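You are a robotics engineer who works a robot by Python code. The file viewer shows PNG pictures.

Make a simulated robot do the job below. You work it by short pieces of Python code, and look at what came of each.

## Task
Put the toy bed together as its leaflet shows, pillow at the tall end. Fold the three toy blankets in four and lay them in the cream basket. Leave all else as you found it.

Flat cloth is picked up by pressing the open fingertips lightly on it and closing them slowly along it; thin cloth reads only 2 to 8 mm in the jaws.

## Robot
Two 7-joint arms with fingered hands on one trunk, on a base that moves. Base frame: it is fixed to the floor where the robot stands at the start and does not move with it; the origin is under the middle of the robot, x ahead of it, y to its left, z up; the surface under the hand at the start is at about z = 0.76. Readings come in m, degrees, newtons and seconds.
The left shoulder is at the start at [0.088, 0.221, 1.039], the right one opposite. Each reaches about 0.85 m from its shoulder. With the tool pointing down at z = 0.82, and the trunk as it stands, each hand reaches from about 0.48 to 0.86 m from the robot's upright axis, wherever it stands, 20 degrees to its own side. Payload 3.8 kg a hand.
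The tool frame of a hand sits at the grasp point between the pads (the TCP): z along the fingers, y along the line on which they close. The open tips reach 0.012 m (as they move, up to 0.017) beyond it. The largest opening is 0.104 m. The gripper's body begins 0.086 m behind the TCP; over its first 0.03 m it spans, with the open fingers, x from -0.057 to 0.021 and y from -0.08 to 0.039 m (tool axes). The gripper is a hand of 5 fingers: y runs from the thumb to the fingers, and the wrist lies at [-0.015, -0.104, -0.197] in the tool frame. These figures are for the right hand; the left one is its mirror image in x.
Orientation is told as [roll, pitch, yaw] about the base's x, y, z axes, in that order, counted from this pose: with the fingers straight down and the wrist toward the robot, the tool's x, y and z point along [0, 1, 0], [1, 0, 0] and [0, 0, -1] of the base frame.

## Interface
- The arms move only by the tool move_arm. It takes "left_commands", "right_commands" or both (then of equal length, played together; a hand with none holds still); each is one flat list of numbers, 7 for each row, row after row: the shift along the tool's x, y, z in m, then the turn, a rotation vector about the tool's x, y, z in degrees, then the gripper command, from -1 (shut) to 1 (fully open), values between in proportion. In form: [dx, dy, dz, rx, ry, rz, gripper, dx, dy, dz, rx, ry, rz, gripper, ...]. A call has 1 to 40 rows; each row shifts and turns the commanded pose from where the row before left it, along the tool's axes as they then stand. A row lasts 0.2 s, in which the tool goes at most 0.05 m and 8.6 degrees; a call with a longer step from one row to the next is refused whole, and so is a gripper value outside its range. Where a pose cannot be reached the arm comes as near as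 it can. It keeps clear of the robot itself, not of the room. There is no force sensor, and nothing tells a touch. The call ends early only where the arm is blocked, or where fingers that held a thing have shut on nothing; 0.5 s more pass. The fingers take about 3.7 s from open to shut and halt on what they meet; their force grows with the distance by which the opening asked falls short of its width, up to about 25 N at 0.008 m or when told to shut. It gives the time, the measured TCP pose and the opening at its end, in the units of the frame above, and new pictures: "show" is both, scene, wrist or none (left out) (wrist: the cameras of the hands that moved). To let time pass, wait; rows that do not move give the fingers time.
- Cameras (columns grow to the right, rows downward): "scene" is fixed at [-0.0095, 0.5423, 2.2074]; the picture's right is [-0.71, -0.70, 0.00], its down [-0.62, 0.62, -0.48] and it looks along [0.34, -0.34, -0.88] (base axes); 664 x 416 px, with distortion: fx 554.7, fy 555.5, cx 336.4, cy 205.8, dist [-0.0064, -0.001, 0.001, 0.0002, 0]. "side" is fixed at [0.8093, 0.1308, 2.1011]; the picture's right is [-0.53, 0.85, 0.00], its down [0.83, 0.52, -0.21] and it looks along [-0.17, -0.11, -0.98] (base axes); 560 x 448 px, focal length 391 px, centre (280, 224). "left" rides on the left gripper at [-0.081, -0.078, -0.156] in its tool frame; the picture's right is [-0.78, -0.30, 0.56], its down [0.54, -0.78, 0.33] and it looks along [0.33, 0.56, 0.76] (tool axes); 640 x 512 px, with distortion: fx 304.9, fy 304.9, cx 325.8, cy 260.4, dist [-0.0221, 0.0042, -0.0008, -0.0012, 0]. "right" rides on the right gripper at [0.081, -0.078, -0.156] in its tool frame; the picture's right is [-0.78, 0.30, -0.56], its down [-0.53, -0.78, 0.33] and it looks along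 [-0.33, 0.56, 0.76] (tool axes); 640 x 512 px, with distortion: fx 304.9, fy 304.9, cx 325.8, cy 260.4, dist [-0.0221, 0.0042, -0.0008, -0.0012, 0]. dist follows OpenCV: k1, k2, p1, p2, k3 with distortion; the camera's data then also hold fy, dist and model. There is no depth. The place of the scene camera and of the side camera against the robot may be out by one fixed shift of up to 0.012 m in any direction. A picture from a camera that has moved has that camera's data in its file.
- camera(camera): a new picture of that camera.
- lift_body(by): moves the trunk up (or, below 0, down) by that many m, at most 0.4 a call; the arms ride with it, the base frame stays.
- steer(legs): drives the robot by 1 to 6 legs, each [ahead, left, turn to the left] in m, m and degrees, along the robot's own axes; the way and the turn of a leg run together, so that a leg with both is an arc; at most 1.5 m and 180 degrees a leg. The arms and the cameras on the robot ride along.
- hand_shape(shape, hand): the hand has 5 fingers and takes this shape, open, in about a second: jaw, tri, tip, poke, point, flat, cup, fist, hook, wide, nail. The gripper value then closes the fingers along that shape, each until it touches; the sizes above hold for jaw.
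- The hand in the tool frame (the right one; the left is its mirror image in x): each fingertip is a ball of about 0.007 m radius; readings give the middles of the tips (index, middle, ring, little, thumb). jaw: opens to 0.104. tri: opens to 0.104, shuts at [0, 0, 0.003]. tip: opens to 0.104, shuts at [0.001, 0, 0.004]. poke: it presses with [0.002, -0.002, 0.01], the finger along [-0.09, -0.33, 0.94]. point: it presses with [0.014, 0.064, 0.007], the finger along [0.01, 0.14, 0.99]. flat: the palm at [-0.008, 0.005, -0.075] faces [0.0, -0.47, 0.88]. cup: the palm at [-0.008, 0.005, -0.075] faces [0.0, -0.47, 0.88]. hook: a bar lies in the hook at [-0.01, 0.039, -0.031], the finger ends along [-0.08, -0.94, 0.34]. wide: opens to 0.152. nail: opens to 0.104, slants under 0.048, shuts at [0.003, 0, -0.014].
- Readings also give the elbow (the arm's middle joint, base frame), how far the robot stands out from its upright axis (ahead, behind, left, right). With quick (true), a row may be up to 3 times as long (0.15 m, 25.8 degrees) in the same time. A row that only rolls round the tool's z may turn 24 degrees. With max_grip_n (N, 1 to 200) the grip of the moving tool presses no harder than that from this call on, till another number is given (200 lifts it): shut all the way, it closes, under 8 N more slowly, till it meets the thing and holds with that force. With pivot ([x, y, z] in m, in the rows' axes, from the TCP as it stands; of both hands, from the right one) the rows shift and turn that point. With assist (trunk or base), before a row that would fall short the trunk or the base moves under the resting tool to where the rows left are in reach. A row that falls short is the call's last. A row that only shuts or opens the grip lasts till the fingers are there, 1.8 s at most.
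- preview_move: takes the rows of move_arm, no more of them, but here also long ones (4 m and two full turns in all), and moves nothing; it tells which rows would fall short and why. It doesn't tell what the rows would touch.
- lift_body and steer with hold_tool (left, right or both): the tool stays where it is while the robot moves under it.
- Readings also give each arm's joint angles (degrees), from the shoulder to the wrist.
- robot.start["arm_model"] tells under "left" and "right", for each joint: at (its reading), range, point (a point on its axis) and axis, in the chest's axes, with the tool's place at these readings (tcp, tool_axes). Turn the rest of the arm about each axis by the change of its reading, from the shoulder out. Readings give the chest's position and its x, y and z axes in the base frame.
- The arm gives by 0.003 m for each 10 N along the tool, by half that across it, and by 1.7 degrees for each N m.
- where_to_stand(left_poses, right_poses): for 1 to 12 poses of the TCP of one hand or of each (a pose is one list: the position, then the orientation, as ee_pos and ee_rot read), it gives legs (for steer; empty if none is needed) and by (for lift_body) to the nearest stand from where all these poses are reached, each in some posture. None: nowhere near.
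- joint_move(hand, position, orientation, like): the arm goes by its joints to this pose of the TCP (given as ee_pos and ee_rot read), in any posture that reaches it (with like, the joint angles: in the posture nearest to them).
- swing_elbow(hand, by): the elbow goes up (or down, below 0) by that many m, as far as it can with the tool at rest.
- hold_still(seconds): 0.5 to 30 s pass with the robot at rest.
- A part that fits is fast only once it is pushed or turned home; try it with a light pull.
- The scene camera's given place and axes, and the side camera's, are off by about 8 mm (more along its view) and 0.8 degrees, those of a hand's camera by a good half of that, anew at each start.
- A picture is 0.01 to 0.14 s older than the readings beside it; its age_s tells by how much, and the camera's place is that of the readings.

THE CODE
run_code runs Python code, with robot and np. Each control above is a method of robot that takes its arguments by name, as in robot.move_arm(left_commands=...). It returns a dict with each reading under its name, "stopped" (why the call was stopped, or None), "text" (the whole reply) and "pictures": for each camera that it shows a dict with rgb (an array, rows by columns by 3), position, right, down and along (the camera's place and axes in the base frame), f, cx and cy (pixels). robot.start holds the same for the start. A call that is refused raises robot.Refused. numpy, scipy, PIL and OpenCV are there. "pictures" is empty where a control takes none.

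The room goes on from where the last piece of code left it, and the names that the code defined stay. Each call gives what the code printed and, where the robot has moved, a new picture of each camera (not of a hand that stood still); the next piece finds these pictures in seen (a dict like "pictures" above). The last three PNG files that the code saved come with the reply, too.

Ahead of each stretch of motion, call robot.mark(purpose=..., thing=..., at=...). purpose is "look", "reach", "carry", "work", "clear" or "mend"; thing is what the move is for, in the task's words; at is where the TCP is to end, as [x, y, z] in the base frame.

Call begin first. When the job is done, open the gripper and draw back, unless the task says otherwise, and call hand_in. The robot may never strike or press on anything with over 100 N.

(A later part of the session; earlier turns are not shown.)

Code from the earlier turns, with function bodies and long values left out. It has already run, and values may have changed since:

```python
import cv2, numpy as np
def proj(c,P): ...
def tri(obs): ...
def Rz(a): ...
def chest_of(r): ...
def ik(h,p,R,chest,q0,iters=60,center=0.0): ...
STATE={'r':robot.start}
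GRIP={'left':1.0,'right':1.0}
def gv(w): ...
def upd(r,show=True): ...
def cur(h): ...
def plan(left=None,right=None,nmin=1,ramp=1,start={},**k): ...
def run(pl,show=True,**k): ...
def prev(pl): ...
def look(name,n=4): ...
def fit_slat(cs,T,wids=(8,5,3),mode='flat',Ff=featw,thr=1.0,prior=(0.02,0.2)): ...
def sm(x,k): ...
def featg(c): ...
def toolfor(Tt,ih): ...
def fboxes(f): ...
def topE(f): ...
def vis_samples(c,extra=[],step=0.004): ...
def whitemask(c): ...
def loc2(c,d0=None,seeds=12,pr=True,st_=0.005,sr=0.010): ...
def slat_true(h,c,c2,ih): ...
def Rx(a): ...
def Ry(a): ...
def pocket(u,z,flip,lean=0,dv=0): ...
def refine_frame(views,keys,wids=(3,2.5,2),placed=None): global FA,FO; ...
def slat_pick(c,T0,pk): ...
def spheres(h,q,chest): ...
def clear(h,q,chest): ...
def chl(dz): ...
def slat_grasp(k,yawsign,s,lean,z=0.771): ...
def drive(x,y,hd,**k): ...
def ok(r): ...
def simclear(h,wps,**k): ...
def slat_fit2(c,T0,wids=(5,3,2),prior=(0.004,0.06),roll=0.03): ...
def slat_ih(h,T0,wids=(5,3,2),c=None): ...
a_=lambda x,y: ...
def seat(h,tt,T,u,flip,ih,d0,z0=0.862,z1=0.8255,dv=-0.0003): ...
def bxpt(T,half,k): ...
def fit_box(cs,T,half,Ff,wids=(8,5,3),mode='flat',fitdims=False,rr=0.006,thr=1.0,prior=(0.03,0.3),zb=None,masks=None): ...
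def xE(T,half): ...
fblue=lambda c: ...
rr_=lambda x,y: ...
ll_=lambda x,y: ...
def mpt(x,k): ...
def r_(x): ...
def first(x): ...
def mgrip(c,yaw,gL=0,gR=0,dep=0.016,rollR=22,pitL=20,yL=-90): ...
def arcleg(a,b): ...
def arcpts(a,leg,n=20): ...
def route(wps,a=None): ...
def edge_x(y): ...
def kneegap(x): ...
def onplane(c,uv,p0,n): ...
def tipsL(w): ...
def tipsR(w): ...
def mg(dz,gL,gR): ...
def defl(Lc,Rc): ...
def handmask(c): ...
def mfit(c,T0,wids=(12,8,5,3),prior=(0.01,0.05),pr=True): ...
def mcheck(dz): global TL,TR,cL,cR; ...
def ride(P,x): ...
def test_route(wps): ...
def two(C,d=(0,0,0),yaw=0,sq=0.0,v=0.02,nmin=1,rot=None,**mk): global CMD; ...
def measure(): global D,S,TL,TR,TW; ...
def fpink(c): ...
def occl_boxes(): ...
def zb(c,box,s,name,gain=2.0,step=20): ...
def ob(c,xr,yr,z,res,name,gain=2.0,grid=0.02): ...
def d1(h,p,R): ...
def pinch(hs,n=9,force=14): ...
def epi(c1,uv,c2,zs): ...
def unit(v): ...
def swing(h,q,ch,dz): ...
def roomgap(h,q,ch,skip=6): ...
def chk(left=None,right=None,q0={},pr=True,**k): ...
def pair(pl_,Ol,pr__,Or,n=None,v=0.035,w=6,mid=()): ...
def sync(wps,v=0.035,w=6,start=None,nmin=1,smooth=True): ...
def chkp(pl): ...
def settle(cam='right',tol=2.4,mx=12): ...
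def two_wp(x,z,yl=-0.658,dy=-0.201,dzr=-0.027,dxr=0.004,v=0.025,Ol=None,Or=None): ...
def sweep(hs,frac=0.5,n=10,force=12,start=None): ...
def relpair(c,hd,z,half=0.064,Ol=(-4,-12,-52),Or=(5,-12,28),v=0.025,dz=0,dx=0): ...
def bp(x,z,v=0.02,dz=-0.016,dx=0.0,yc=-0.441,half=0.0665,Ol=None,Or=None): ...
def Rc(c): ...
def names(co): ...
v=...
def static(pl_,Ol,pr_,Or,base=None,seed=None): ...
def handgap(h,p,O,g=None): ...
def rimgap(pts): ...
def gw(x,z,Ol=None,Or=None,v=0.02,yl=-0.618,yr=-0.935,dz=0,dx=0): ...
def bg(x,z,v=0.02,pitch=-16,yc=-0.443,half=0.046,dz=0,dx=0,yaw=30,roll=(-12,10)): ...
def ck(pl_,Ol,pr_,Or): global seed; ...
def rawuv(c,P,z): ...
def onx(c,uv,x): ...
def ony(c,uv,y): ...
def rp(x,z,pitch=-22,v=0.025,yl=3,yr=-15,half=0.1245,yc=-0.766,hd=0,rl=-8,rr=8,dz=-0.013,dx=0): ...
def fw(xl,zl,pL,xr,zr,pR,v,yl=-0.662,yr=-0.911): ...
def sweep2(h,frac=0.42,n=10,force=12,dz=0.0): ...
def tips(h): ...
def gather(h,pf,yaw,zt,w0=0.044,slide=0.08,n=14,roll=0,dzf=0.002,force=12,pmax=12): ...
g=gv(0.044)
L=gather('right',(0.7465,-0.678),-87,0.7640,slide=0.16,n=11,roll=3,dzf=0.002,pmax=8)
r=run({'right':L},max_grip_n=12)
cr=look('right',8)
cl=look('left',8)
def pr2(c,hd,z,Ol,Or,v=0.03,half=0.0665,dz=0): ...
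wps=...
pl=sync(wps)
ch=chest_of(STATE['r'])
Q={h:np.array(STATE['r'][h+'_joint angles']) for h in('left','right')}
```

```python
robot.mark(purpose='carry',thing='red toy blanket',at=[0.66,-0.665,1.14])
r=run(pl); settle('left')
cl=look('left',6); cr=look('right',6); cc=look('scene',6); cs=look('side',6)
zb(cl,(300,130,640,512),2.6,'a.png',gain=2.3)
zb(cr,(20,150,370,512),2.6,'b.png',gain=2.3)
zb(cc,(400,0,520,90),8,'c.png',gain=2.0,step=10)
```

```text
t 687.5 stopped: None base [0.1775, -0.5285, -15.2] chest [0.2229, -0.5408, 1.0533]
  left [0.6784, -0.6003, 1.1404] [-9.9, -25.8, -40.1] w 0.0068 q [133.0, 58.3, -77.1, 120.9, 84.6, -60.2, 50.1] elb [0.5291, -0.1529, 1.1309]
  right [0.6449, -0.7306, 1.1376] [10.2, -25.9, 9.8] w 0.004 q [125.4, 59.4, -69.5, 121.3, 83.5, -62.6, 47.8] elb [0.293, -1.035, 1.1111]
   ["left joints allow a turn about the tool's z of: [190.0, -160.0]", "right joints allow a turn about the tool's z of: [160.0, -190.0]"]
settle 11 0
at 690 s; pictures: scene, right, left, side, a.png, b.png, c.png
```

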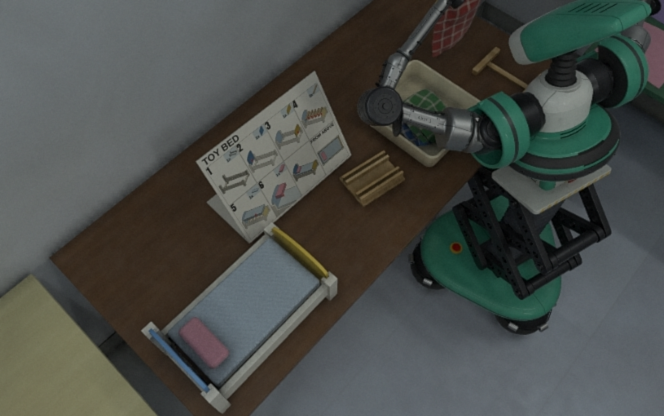

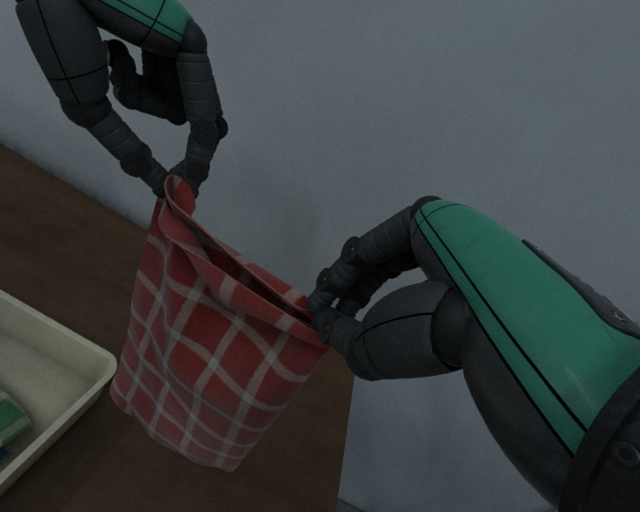

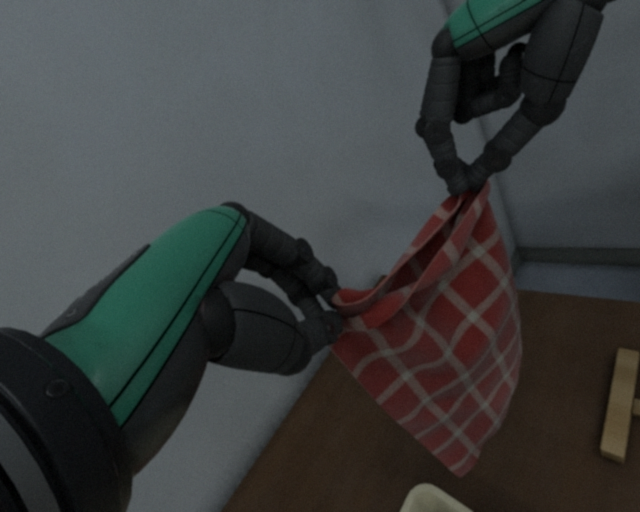

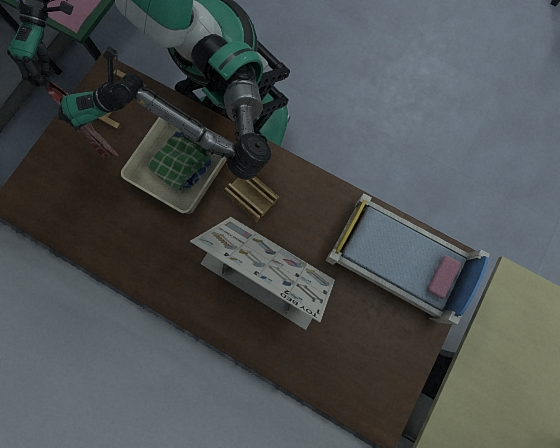

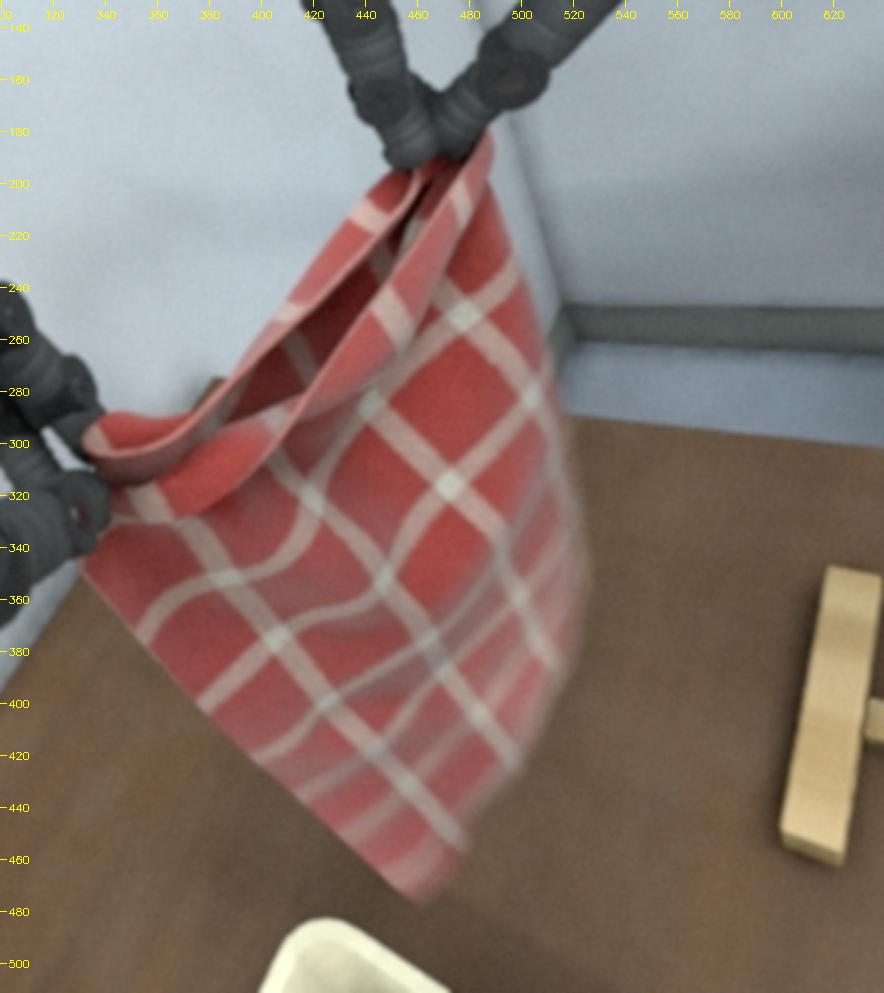

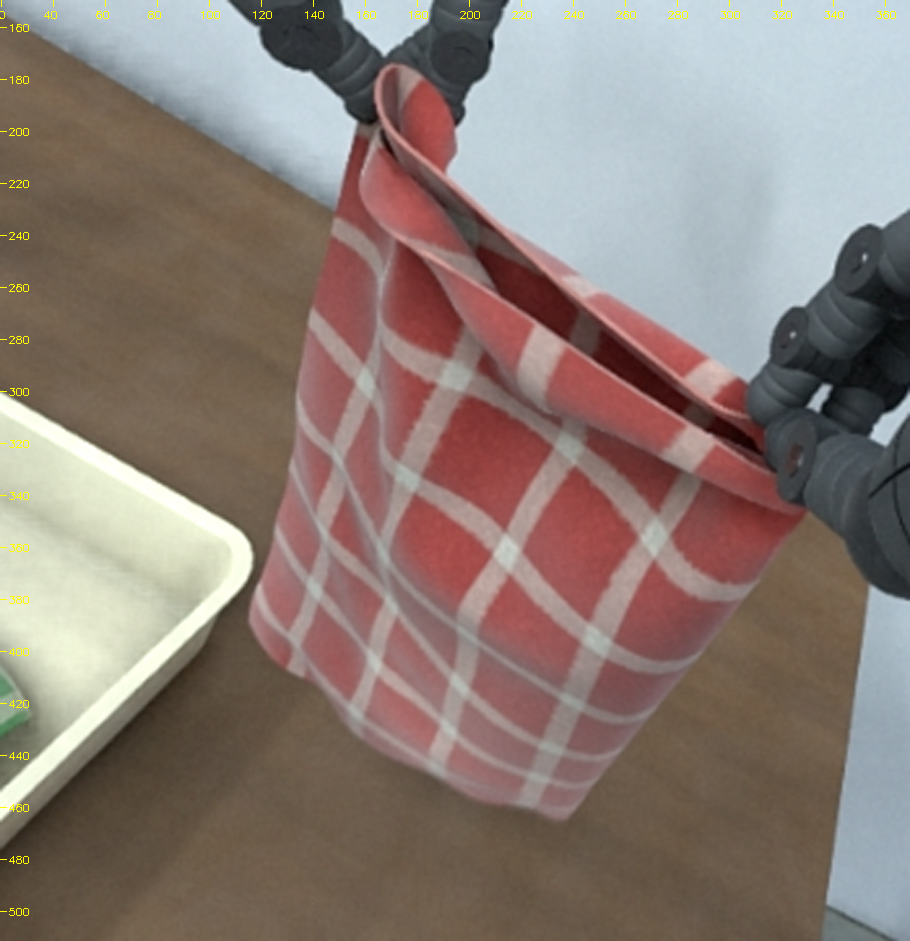

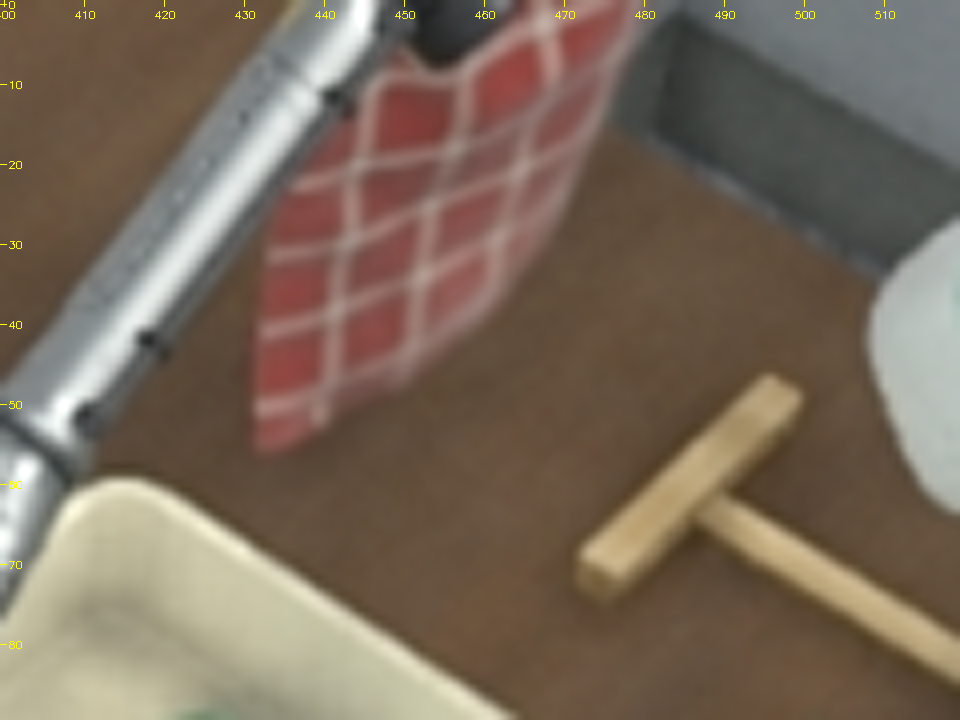

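```python
cl=look('left',6); cr=look('right',6); cc=look('scene',6); cs=look('side',8)
print('BL',tri([(cl,(462,477)),(cr,(116,388)),(cc,(432,56))]))
print('s1 bottom',tri([(cl,(479,456)),(cr,(134,408))]),'s2',tri([(cl,(499,423)),(cr,(158,430))]),'s3',tri([(cl,(513,386)),(cr,(189,447))]))
print('row2',tri([(cl,(387,352)),(cr,(165,252))]),tri([(cl,(420,320)),(cr,(196,294))]),tri([(cl,(442,285)),(cr,(239,320))]),tri([(cl,(478,250)),(cr,(271,356))]))
zb(cs,(40,70,140,170),9,'a.png',gain=2.2,step=10)
zb(cl,(380,330,560,500),5,'b.png',gain=2.4,step=10)
legs,pts=route([(0.02,-0.445,2)]); print(legs)
b0=np.array(STATE['r']['robot x, y, heading'])
P=np.array([cur('left')[0],cur('right')[0]]); print(ride(P,pts[-1]).round(3))
```

```text
BL (array([ 0.67967658, -0.59556629,  0.85952991]), [[-4.3, -2.8], [-3.0, 3.0], [0.3, 0.0]])
s1 bottom (array([ 0.67302008, -0.62542877,  0.85656603]), [[-3.2, -3.1], [-3.4, 2.8]]) s2 (array([ 0.66218736, -0.66409235,  0.86943522]), [[-2.3, -2.0], [-2.3, 2.2]]) s3 (array([ 0.65653443, -0.70284708,  0.88758238]), [[-1.6, -1.2], [-1.4, 1.6]])
row2 (array([ 0.6700358 , -0.60850434,  1.08747012]), [[-3.7, -3.9], [-3.9, 3.2]]) (array([ 0.66585601, -0.64495346,  1.07598066]), [[-0.8, -0.7], [-0.8, 0.7]]) (array([ 0.66700243, -0.68251876,  1.07474668]), [[-1.3, -1.1], [-1.2, 1.3]]) (array([ 0.6490272 , -0.71709404,  1.08169319]), [[-0.4, -0.3], [-0.3, 0.4]])
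[[-0.16667862246427476, 0.06508815018871594, 17.2]]
[[ 0.52  -0.365  1.14 ]
 [ 0.526 -0.5    1.138]]
at 690 s; pictures: a.png, b.png
```

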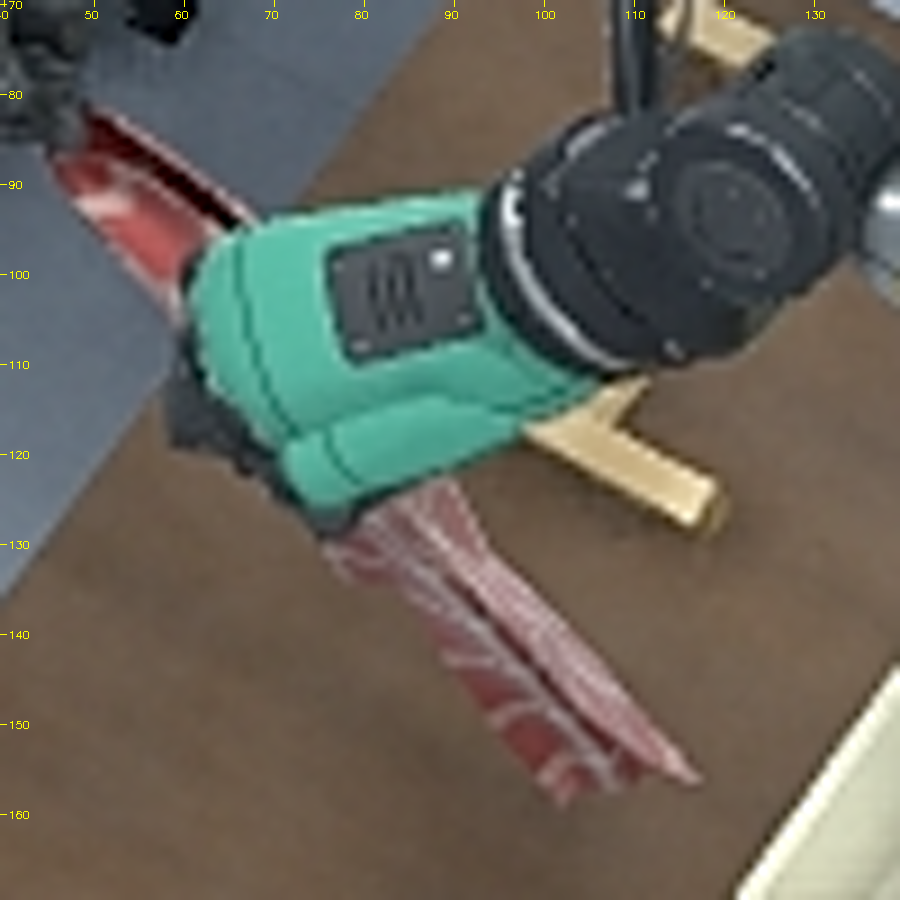

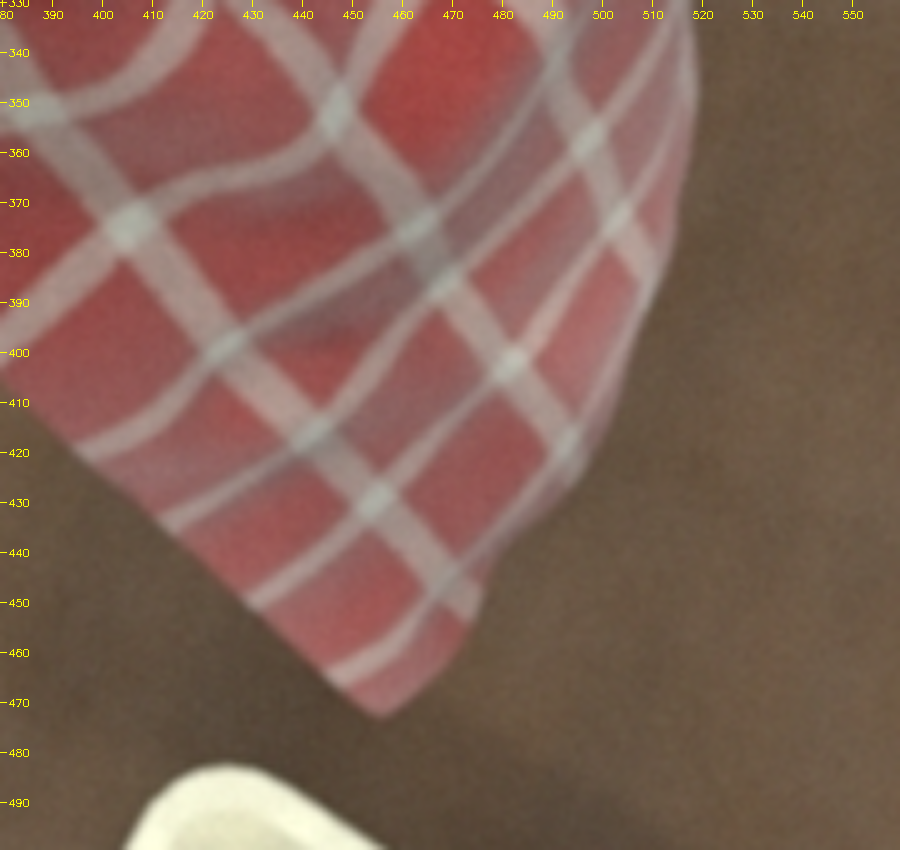

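```python
robot.mark(purpose='carry',thing='red toy blanket',at=[0.523,-0.433,1.14])
r=robot.steer(legs=legs); upd(r); settle('left',mx=20)
cs=look('side',6); cl=look('left',6); cr=look('right',6); cc=look('scene',6)
zb(cs,(110,80,240,210),7,'a.png',gain=1.8,step=10)
zb(cl,(320,180,640,512),2.8,'b.png',gain=2.3)
zb(cr,(0,200,370,512),2.6,'c.png',gain=2.3)
```

```text
t 691.7 stopped: None base [0.0184, -0.4416, 2.0] chest [0.0655, -0.4426, 1.0534]
  left [0.5181, -0.3646, 1.1415] [-10.0, -26.0, -22.4] w 0.004 q [133.0, 58.2, -77.2, 121.0, 84.1, -60.4, 50.7] elb [0.2431, 0.017, 1.1309]
  right [0.5241, -0.4984, 1.1389] [10.1, -25.9, 26.9] w 0.004 q [125.5, 59.4, -69.5, 121.3, 83.3, -62.8, 48.1] elb [0.28, -0.894, 1.111]
settle 19 4555
at 694 s; pictures: scene, right, left, side, a.png, b.png, c.png
```

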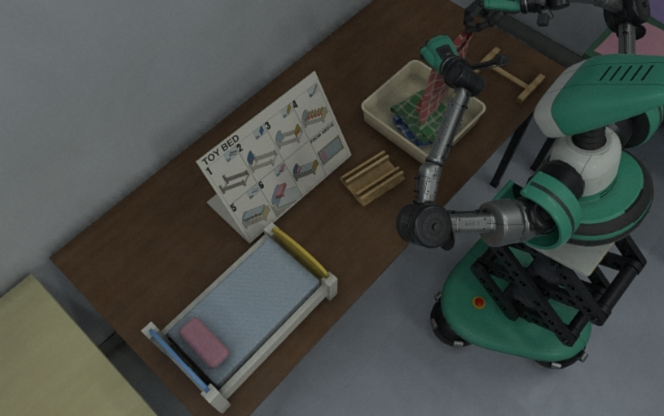

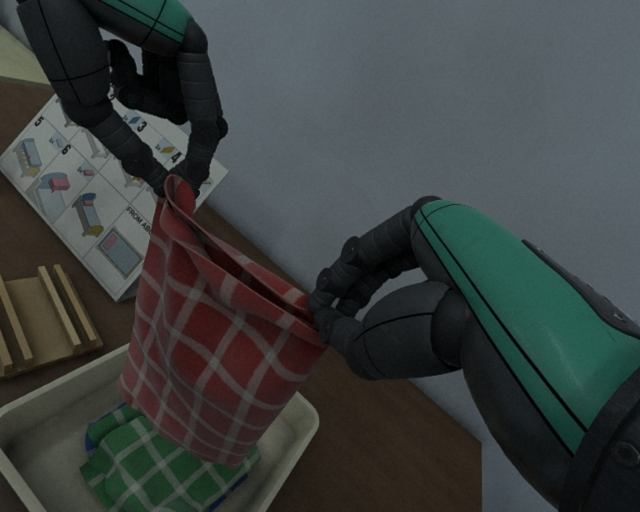

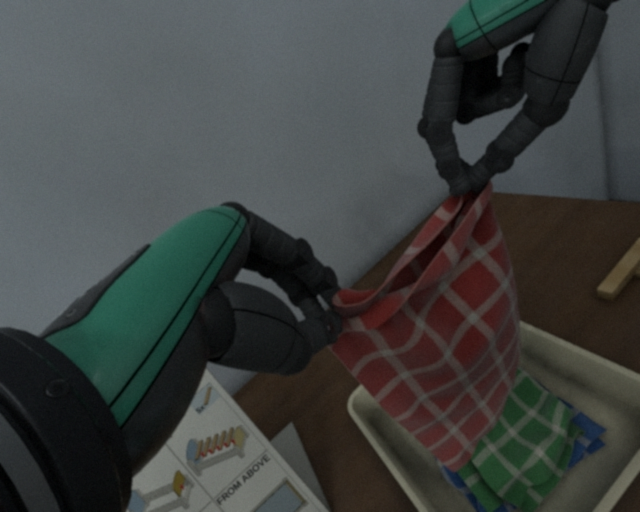

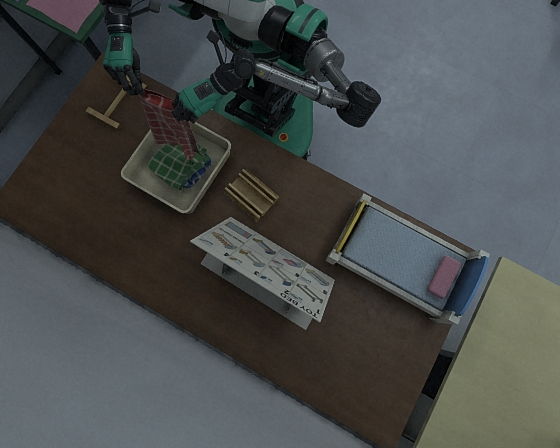

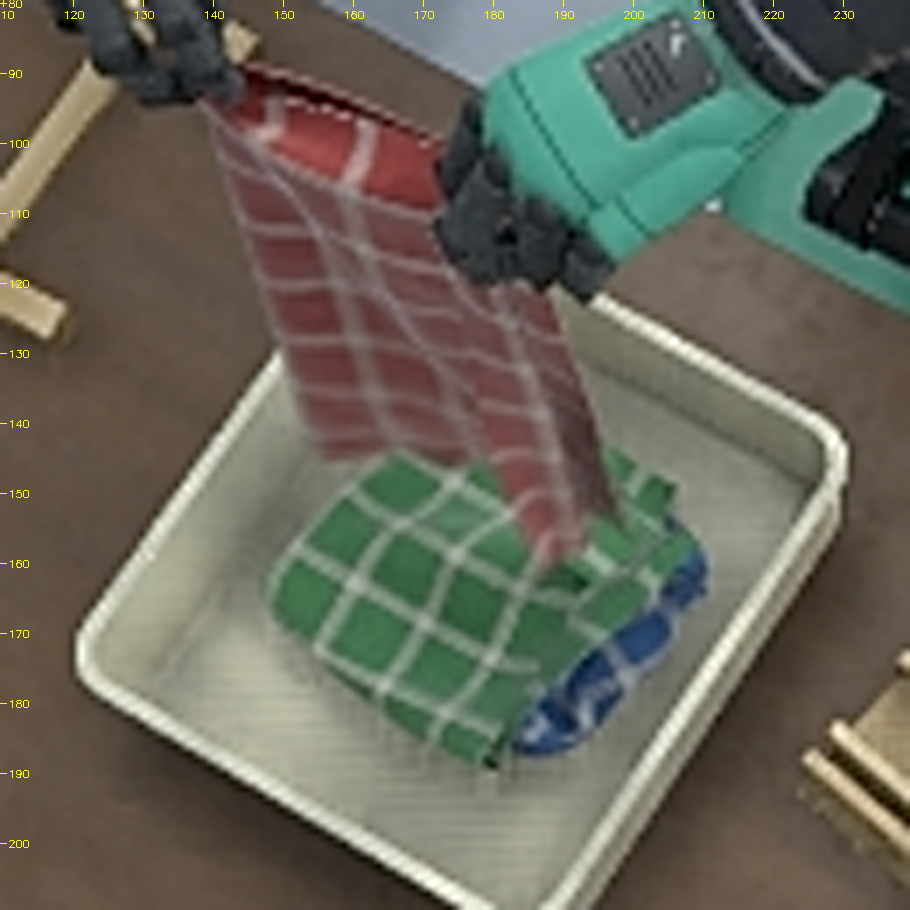

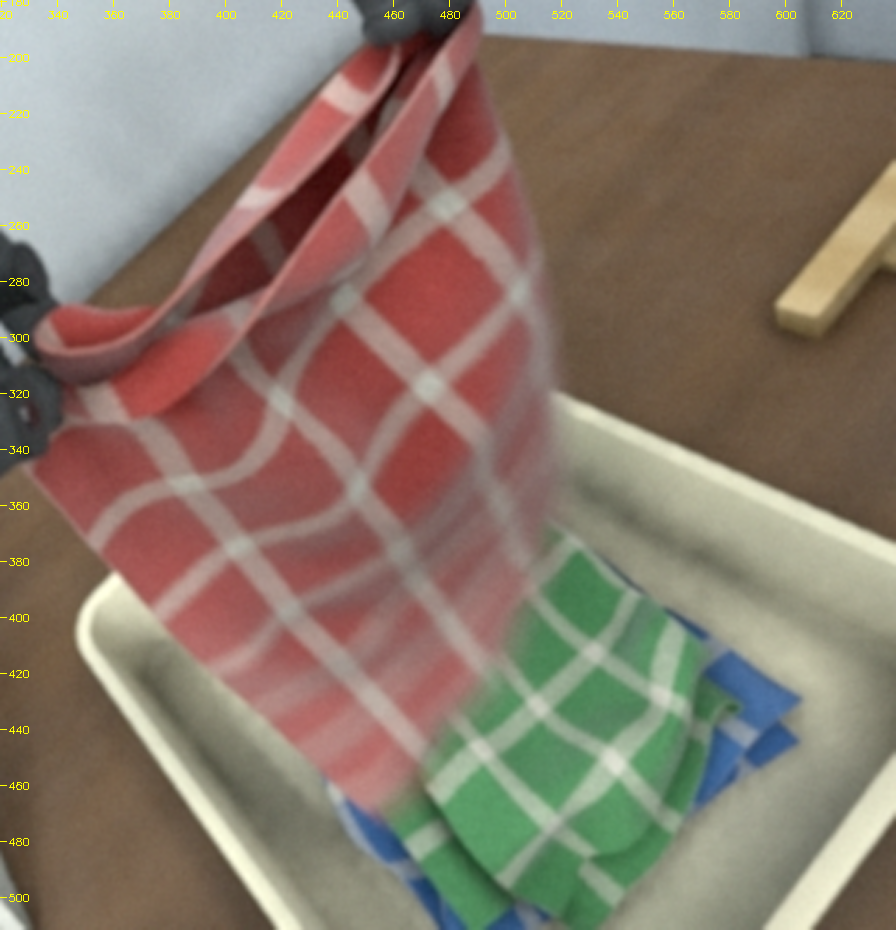

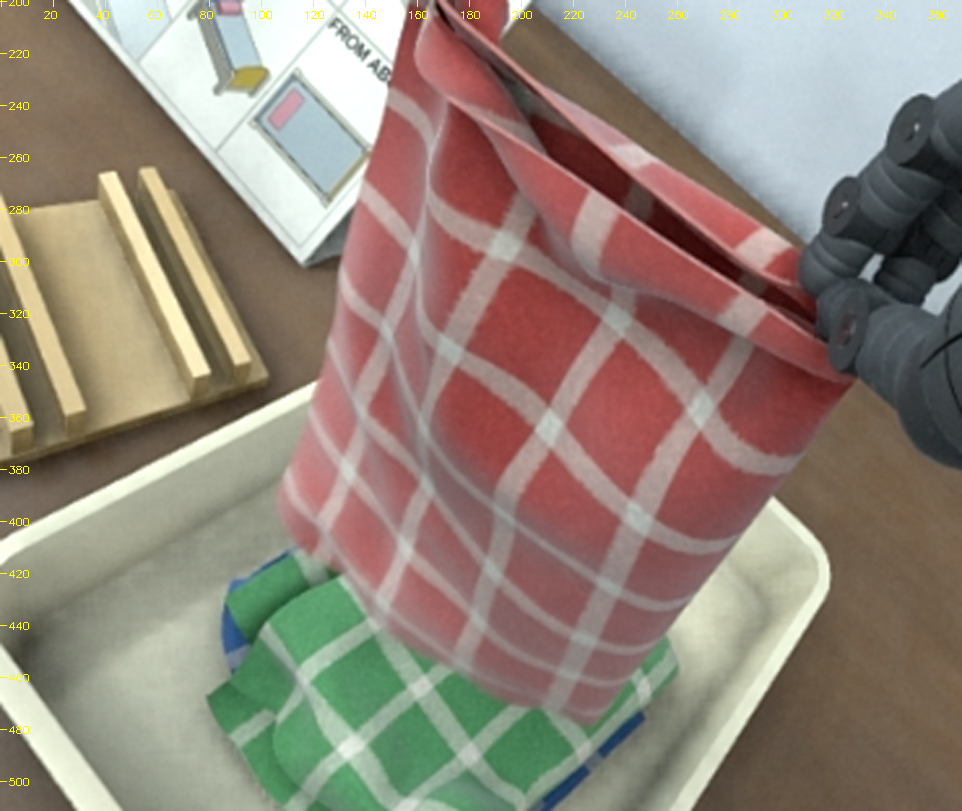

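```python
import inspect
print(cur('left'),cur('right'),GRIP)
```

```text
(array([ 0.5181, -0.3646,  1.1415]), array([[ 0.44565968,  0.83097647,  0.3329648 ],
       [ 0.88149213, -0.34250379, -0.32505812],
       [-0.15607395,  0.43837115, -0.88513935]])) (array([ 0.5241, -0.4984,  1.1389]), array([[-0.51373555,  0.80222341,  0.30416015],
       [ 0.84332078,  0.40699116,  0.35095336],
       [ 0.1577525 ,  0.43680179, -0.88561749]])) {'left': -1, 'right': -1}
at 694 s; pictures: none, as the robot has not moved
```

```python
settle('right')
cs=look('scene'); cd=look('side'); cl=look('left'); cr=look('right')
from PIL import Image
def sv(c,name,gain=1.6):
    Image.fromarray(np.clip(c['rgb'].astype(np.float32)*gain,0,255).astype(np.uint8)).save(name)
im=np.hstack([cl['rgb'],cr['rgb']]); Image.fromarray(np.clip(im.astype(np.float32)*1.5,0,255).astype(np.uint8)).save('w.png')
print(proj(cs,[0.52,-0.44,1.0]),proj(cd,[0.52,-0.44,1.0]))
u,v=np.ravel(proj(cs,[0.55,-0.44,0.95]))[:2]; zb(cs,(int(u-110),int(v-90),int(u+110),int(v+90)),4,'s.png',1.3)
u,v=np.ravel(proj(cd,[0.55,-0.44,0.95]))[:2]; zb(cd,(max(0,int(u-110)),max(0,int(v-100)),int(u+110),int(v+100)),4,'d.png',1.3)
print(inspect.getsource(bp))
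```

```text
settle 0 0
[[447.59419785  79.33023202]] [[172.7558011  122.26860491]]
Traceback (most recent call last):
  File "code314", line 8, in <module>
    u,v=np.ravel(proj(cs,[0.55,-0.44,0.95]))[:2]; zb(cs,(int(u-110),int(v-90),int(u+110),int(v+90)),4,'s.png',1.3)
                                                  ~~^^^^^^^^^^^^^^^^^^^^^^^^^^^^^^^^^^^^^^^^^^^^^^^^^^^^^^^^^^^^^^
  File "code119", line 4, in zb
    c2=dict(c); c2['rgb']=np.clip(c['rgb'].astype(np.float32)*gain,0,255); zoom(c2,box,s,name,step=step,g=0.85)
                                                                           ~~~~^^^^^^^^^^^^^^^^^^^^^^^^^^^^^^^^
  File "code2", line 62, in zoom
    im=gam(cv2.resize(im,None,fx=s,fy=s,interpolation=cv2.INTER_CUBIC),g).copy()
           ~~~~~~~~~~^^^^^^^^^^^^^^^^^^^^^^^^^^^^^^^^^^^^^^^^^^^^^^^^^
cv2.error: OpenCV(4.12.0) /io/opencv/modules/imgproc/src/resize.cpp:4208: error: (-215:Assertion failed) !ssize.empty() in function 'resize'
at 694 s; pictures: w.png
```

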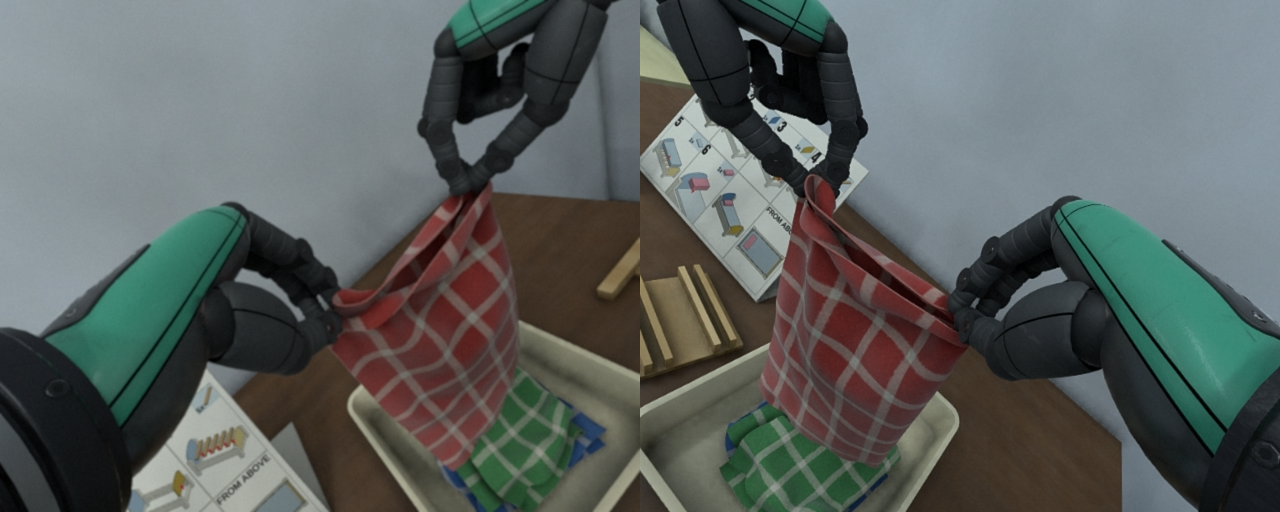

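```python
zb(cs,(340,0,560,190),4,'s.png',1.3)
zb(cd,(60,30,290,240),4,'d.png',1.3)
zb(cl,(300,150,640,512),3,'l.png',1.6)
```

```text
at 694 s; pictures: s.png, d.png, l.png
```

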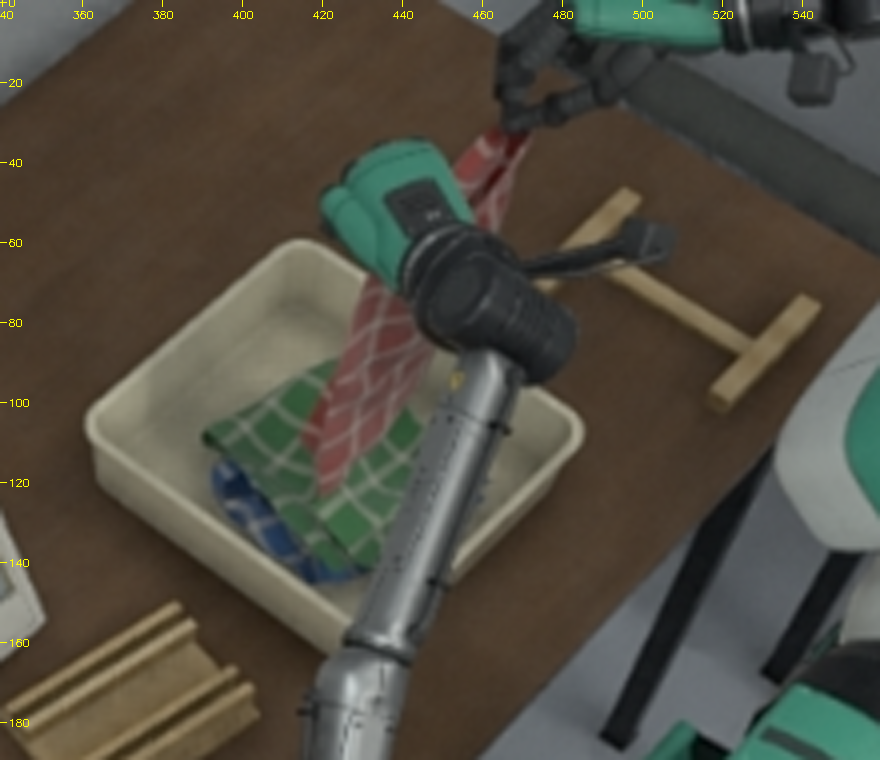

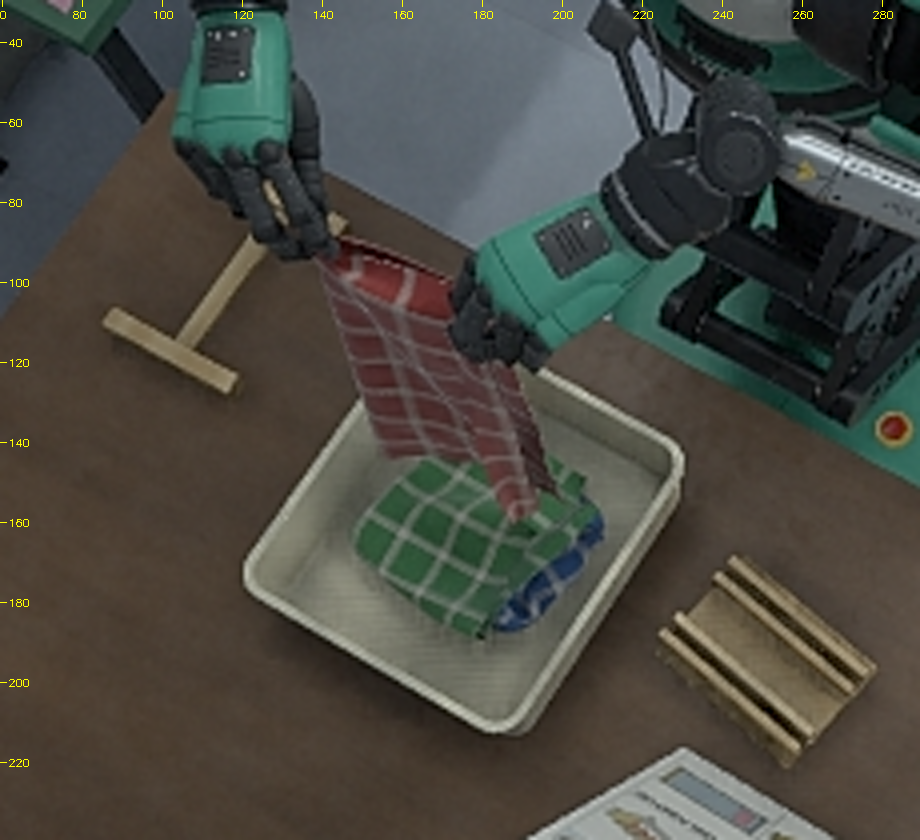

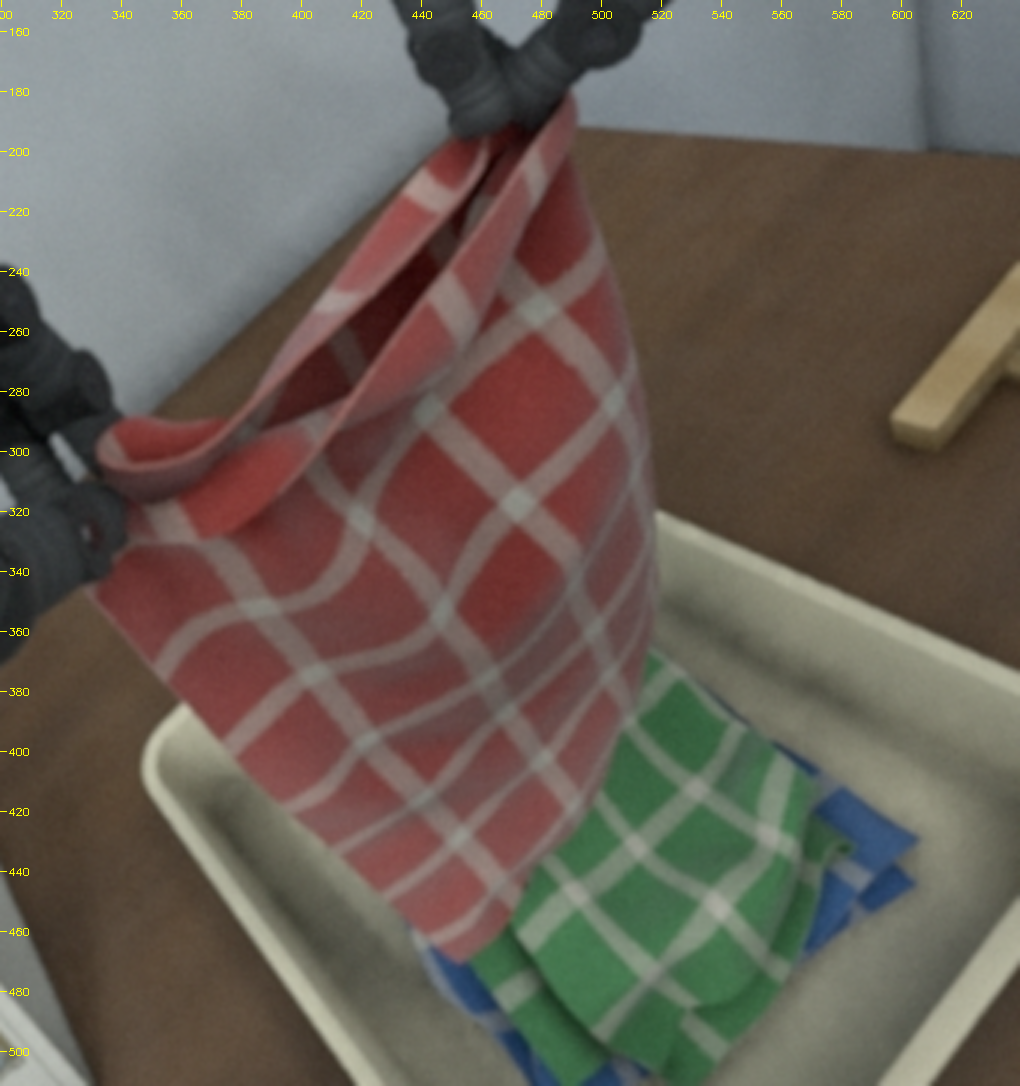

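```python
zb(cr,(20,150,360,512),3,'r.png',1.6)
```

```text
at 694 s; pictures: r.png
```

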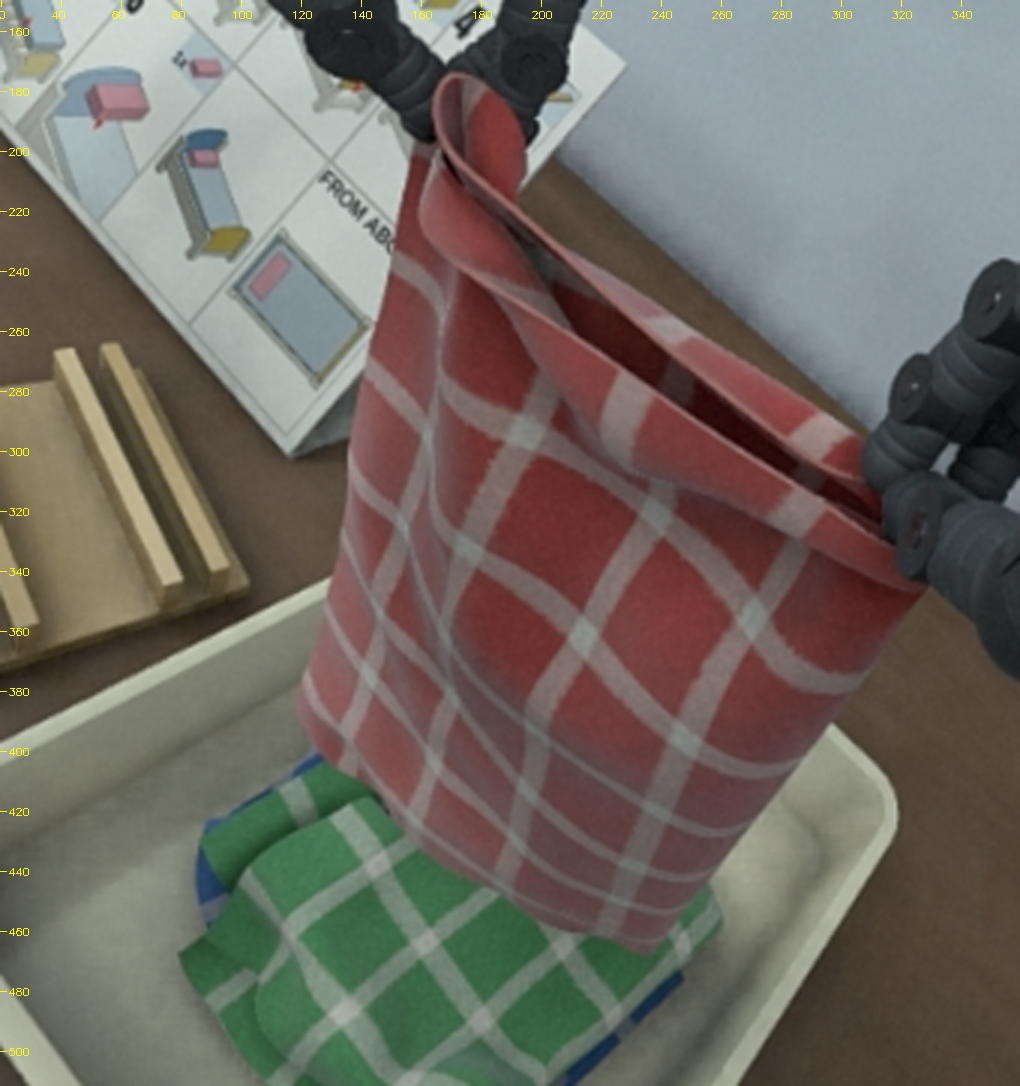

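```python
print(tri([(cl,(453,470)),(cr,(119,388)),(cs,(420,123)),(cd,(198,153))]))
print(tri([(cl,(453,470)),(cs,(420,123)),(cd,(198,153))]))
print(tri([(cr,(237,467)),(cd,(156,143))]))
print(tri([(cs,(415,111)),(cd,(189,159))]))
for a in [(0.505,1.095,-26),(0.56,1.05,-23),(0.70,0.915,-18)]:
    print(bg(a[0],a[1],0.02,pitch=a[2],yc=-0.44,half=0.0665,yaw=25))
```

```text
(array([ 0.52744242, -0.36420266,  0.86370496]), [[0.7, -4.3], [3.5, -0.9], [1.3, -0.5], [2.7, 0.9]])
(array([ 0.52872518, -0.36503675,  0.86287965]), [[0.6, -5.6], [1.1, -0.7], [2.3, 1.1]])
(array([ 0.5729551 , -0.52159958,  0.84859399]), [[0.5, 0.0], [0.2, 0.0]])
(array([ 0.56593538, -0.38138455,  0.87084273]), [[0.7, -0.4], [0.4, 0.6]])
(array([ 0.50267918, -0.37354051,  1.095     ]), array([[ 0.46608982,  0.82734428,  0.31346726],
       [ 0.86477741, -0.35118681, -0.35892598],
       [-0.18686979,  0.43837115, -0.87915324]]), array([ 0.50732082, -0.50645949,  1.095     ]), array([[-0.51491888,  0.80083136,  0.30582297],
       [ 0.84291131,  0.40804396,  0.35071449],
       [ 0.15607395,  0.43837115, -0.88513935]]), 0.02)
(array([ 0.55767918, -0.37354051,  1.05      ]), array([[ 0.45697229,  0.84732919,  0.27057268],
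       [ 0.86864757, -0.3596699 , -0.34071831],
       [-0.19138372,  0.39073113, -0.90038961]]), array([ 0.56232082, -0.50645949,  1.05      ]), array([[-0.50754793,  0.82017583,  0.26402027],
       [ 0.84666699,  0.41790046,  0.32941495],
       [ 0.15984399,  0.39073113, -0.90652032]]), 0.02)
(array([ 0.69767918, -0.37354051,  0.915     ]), array([[ 0.44133354,  0.87545214,  0.19699812],
       [ 0.87528582, -0.37160739, -0.30948776],
       [-0.19773577,  0.30901699, -0.93027365]]), array([ 0.70232082, -0.50645949,  0.915     ]), array([[-0.49490499,  0.84739756,  0.19231856],
       [ 0.85310889,  0.43177062,  0.29288111],
       [ 0.16514923,  0.30901699, -0.93660783]]), 0.02)
at 694 s; pictures: none, as the robot has not moved
```

```python
kw=dict(yc=-0.44,half=0.0665,yaw=25)
wps=[bg(0.482,1.105,0.016,pitch=-26,dx=0.022,**kw),bg(0.492,1.075,0.014,pitch=-26,dx=0.018,**kw),bg(0.56,1.045,0.022,pitch=-23,dx=0.008,**kw),bg(0.695,0.92,0.025,pitch=-18,**kw)]
pl=sync(wps,w=5); chkp(pl); prev(pl)
for h in pl: print(h,min(rimgap(handgap(h,p,O)) for p,O,g in pl[h]))
print(np.round([ (a[0]+b[0])/2 for a,b in zip(pl['left'],pl['right'])],3))
```

```text
19 rows; gaps L,R,between, -err [ 0.151  0.146  0.087 -0.   ] {'left': ([102.0, 41.0, -81.0, 91.0, 71.0, -42.0, 33.0], [0.33, -0.04, 1.03]), 'right': ([99.0, 46.0, -77.0, 93.0, 72.0, -44.0, 28.0], [0.34, -0.85, 1.03])}
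hand distance [0.133  0.1348 0.133 ]
19 rows: ['every row is in reach']
left 0.11366218984297101
right 0.11469470988088441
[[ 0.521 -0.432  1.14 ]
 [ 0.512 -0.433  1.137]
 [ 0.498 -0.436  1.129]
 [ 0.488 -0.438  1.12 ]
 [ 0.483 -0.44   1.11 ]
 [ 0.483 -0.44   1.1  ]
 [ 0.486 -0.44   1.086]
 [ 0.492 -0.44   1.074]
 [ 0.505 -0.44   1.066]
 [ 0.525 -0.44   1.059]
 [ 0.547 -0.44   1.051]
 [ 0.566 -0.44   1.042]
 [ 0.583 -0.44   1.03 ]
 [ 0.601 -0.44   1.017]
 [ 0.618 -0.44   1.003]
 [ 0.636 -0.44   0.987]
 [ 0.653 -0.44   0.969]
 [ 0.67  -0.44   0.951]
 [ 0.687 -0.44   0.931]
 [ 0.695 -0.44   0.92 ]]
at 694 s; pictures: scene, side
```

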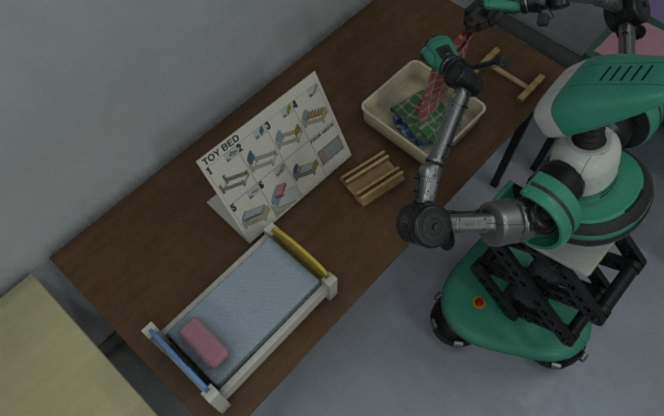

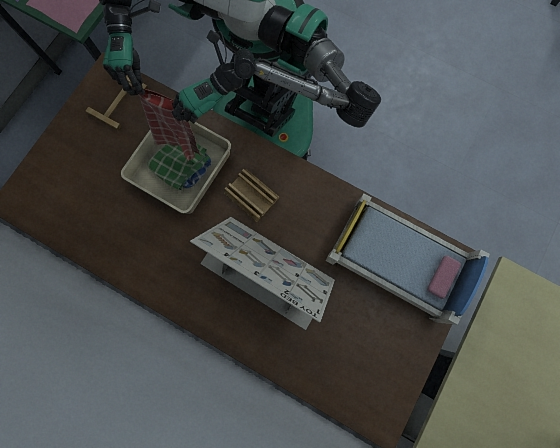

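```python
wps=[bg(0.476,1.106,0.010,pitch=-26,dx=0.025,**kw),bg(0.487,1.087,0.010,pitch=-26,dx=0.025,**kw),bg(0.535,1.070,0.018,pitch=-24,dx=0.018,**kw),bg(0.59,1.038,0.022,pitch=-22,dx=0.008,**kw),bg(0.692,0.922,0.025,pitch=-18,**kw)]
pl=sync(wps,w=5); m=chkp(pl)
if m[3]>-0.002:
    robot.mark(purpose='carry',thing='red toy blanket',at=[0.692,-0.44,0.922])
    run(pl)
    settle('right'); cs=look('scene'); cd=look('side'); cl=look('left'); cr=look('right')
    im=np.hstack([cl['rgb'],cr['rgb']]); Image.fromarray(np.clip(im.astype(np.float32)*1.5,0,255).astype(np.uint8)).save('w.png')
    zb(cs,(340,10,520,180),5,'s.png',1.3); zb(cd,(90,80,250,230),6,'d.png',1.3)
```

```text
23 rows; gaps L,R,between, -err [ 0.148  0.144  0.087 -0.   ] {'left': ([100.0, 42.0, -79.0, 92.0, 70.0, -44.0, 33.0], [0.33, -0.04, 1.03]), 'right': ([98.0, 47.0, -76.0, 94.0, 71.0, -45.0, 29.0], [0.34, -0.85, 1.02])}
hand distance [0.133  0.1353 0.133 ]
t 700.2 stopped: None base [0.0189, -0.4418, 2.0] chest [0.0663, -0.4435, 1.0548]
  left [0.6914, -0.3744, 0.9219] [-11.8, -18.1, -23.2] w 0.004 q [109.6, 42.3, -91.4, 92.2, 74.8, -37.2, 35.8] elb [0.3251, -0.038, 1.0611]
  right [0.6964, -0.5073, 0.9212] [10.0, -18.0, 27.1] w 0.004 q [103.6, 47.1, -83.4, 93.9, 74.1, -41.1, 29.7] elb [0.3401, -0.849, 1.0411]
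   ["left joints allow a turn about the tool's z of: [90.0, -140.0]", "right joints allow a turn about the tool's z of: [150.0, -90.0]"]
settle 2 0
at 700 s; pictures: scene, right, left, side, w.png, s.png, d.png
```

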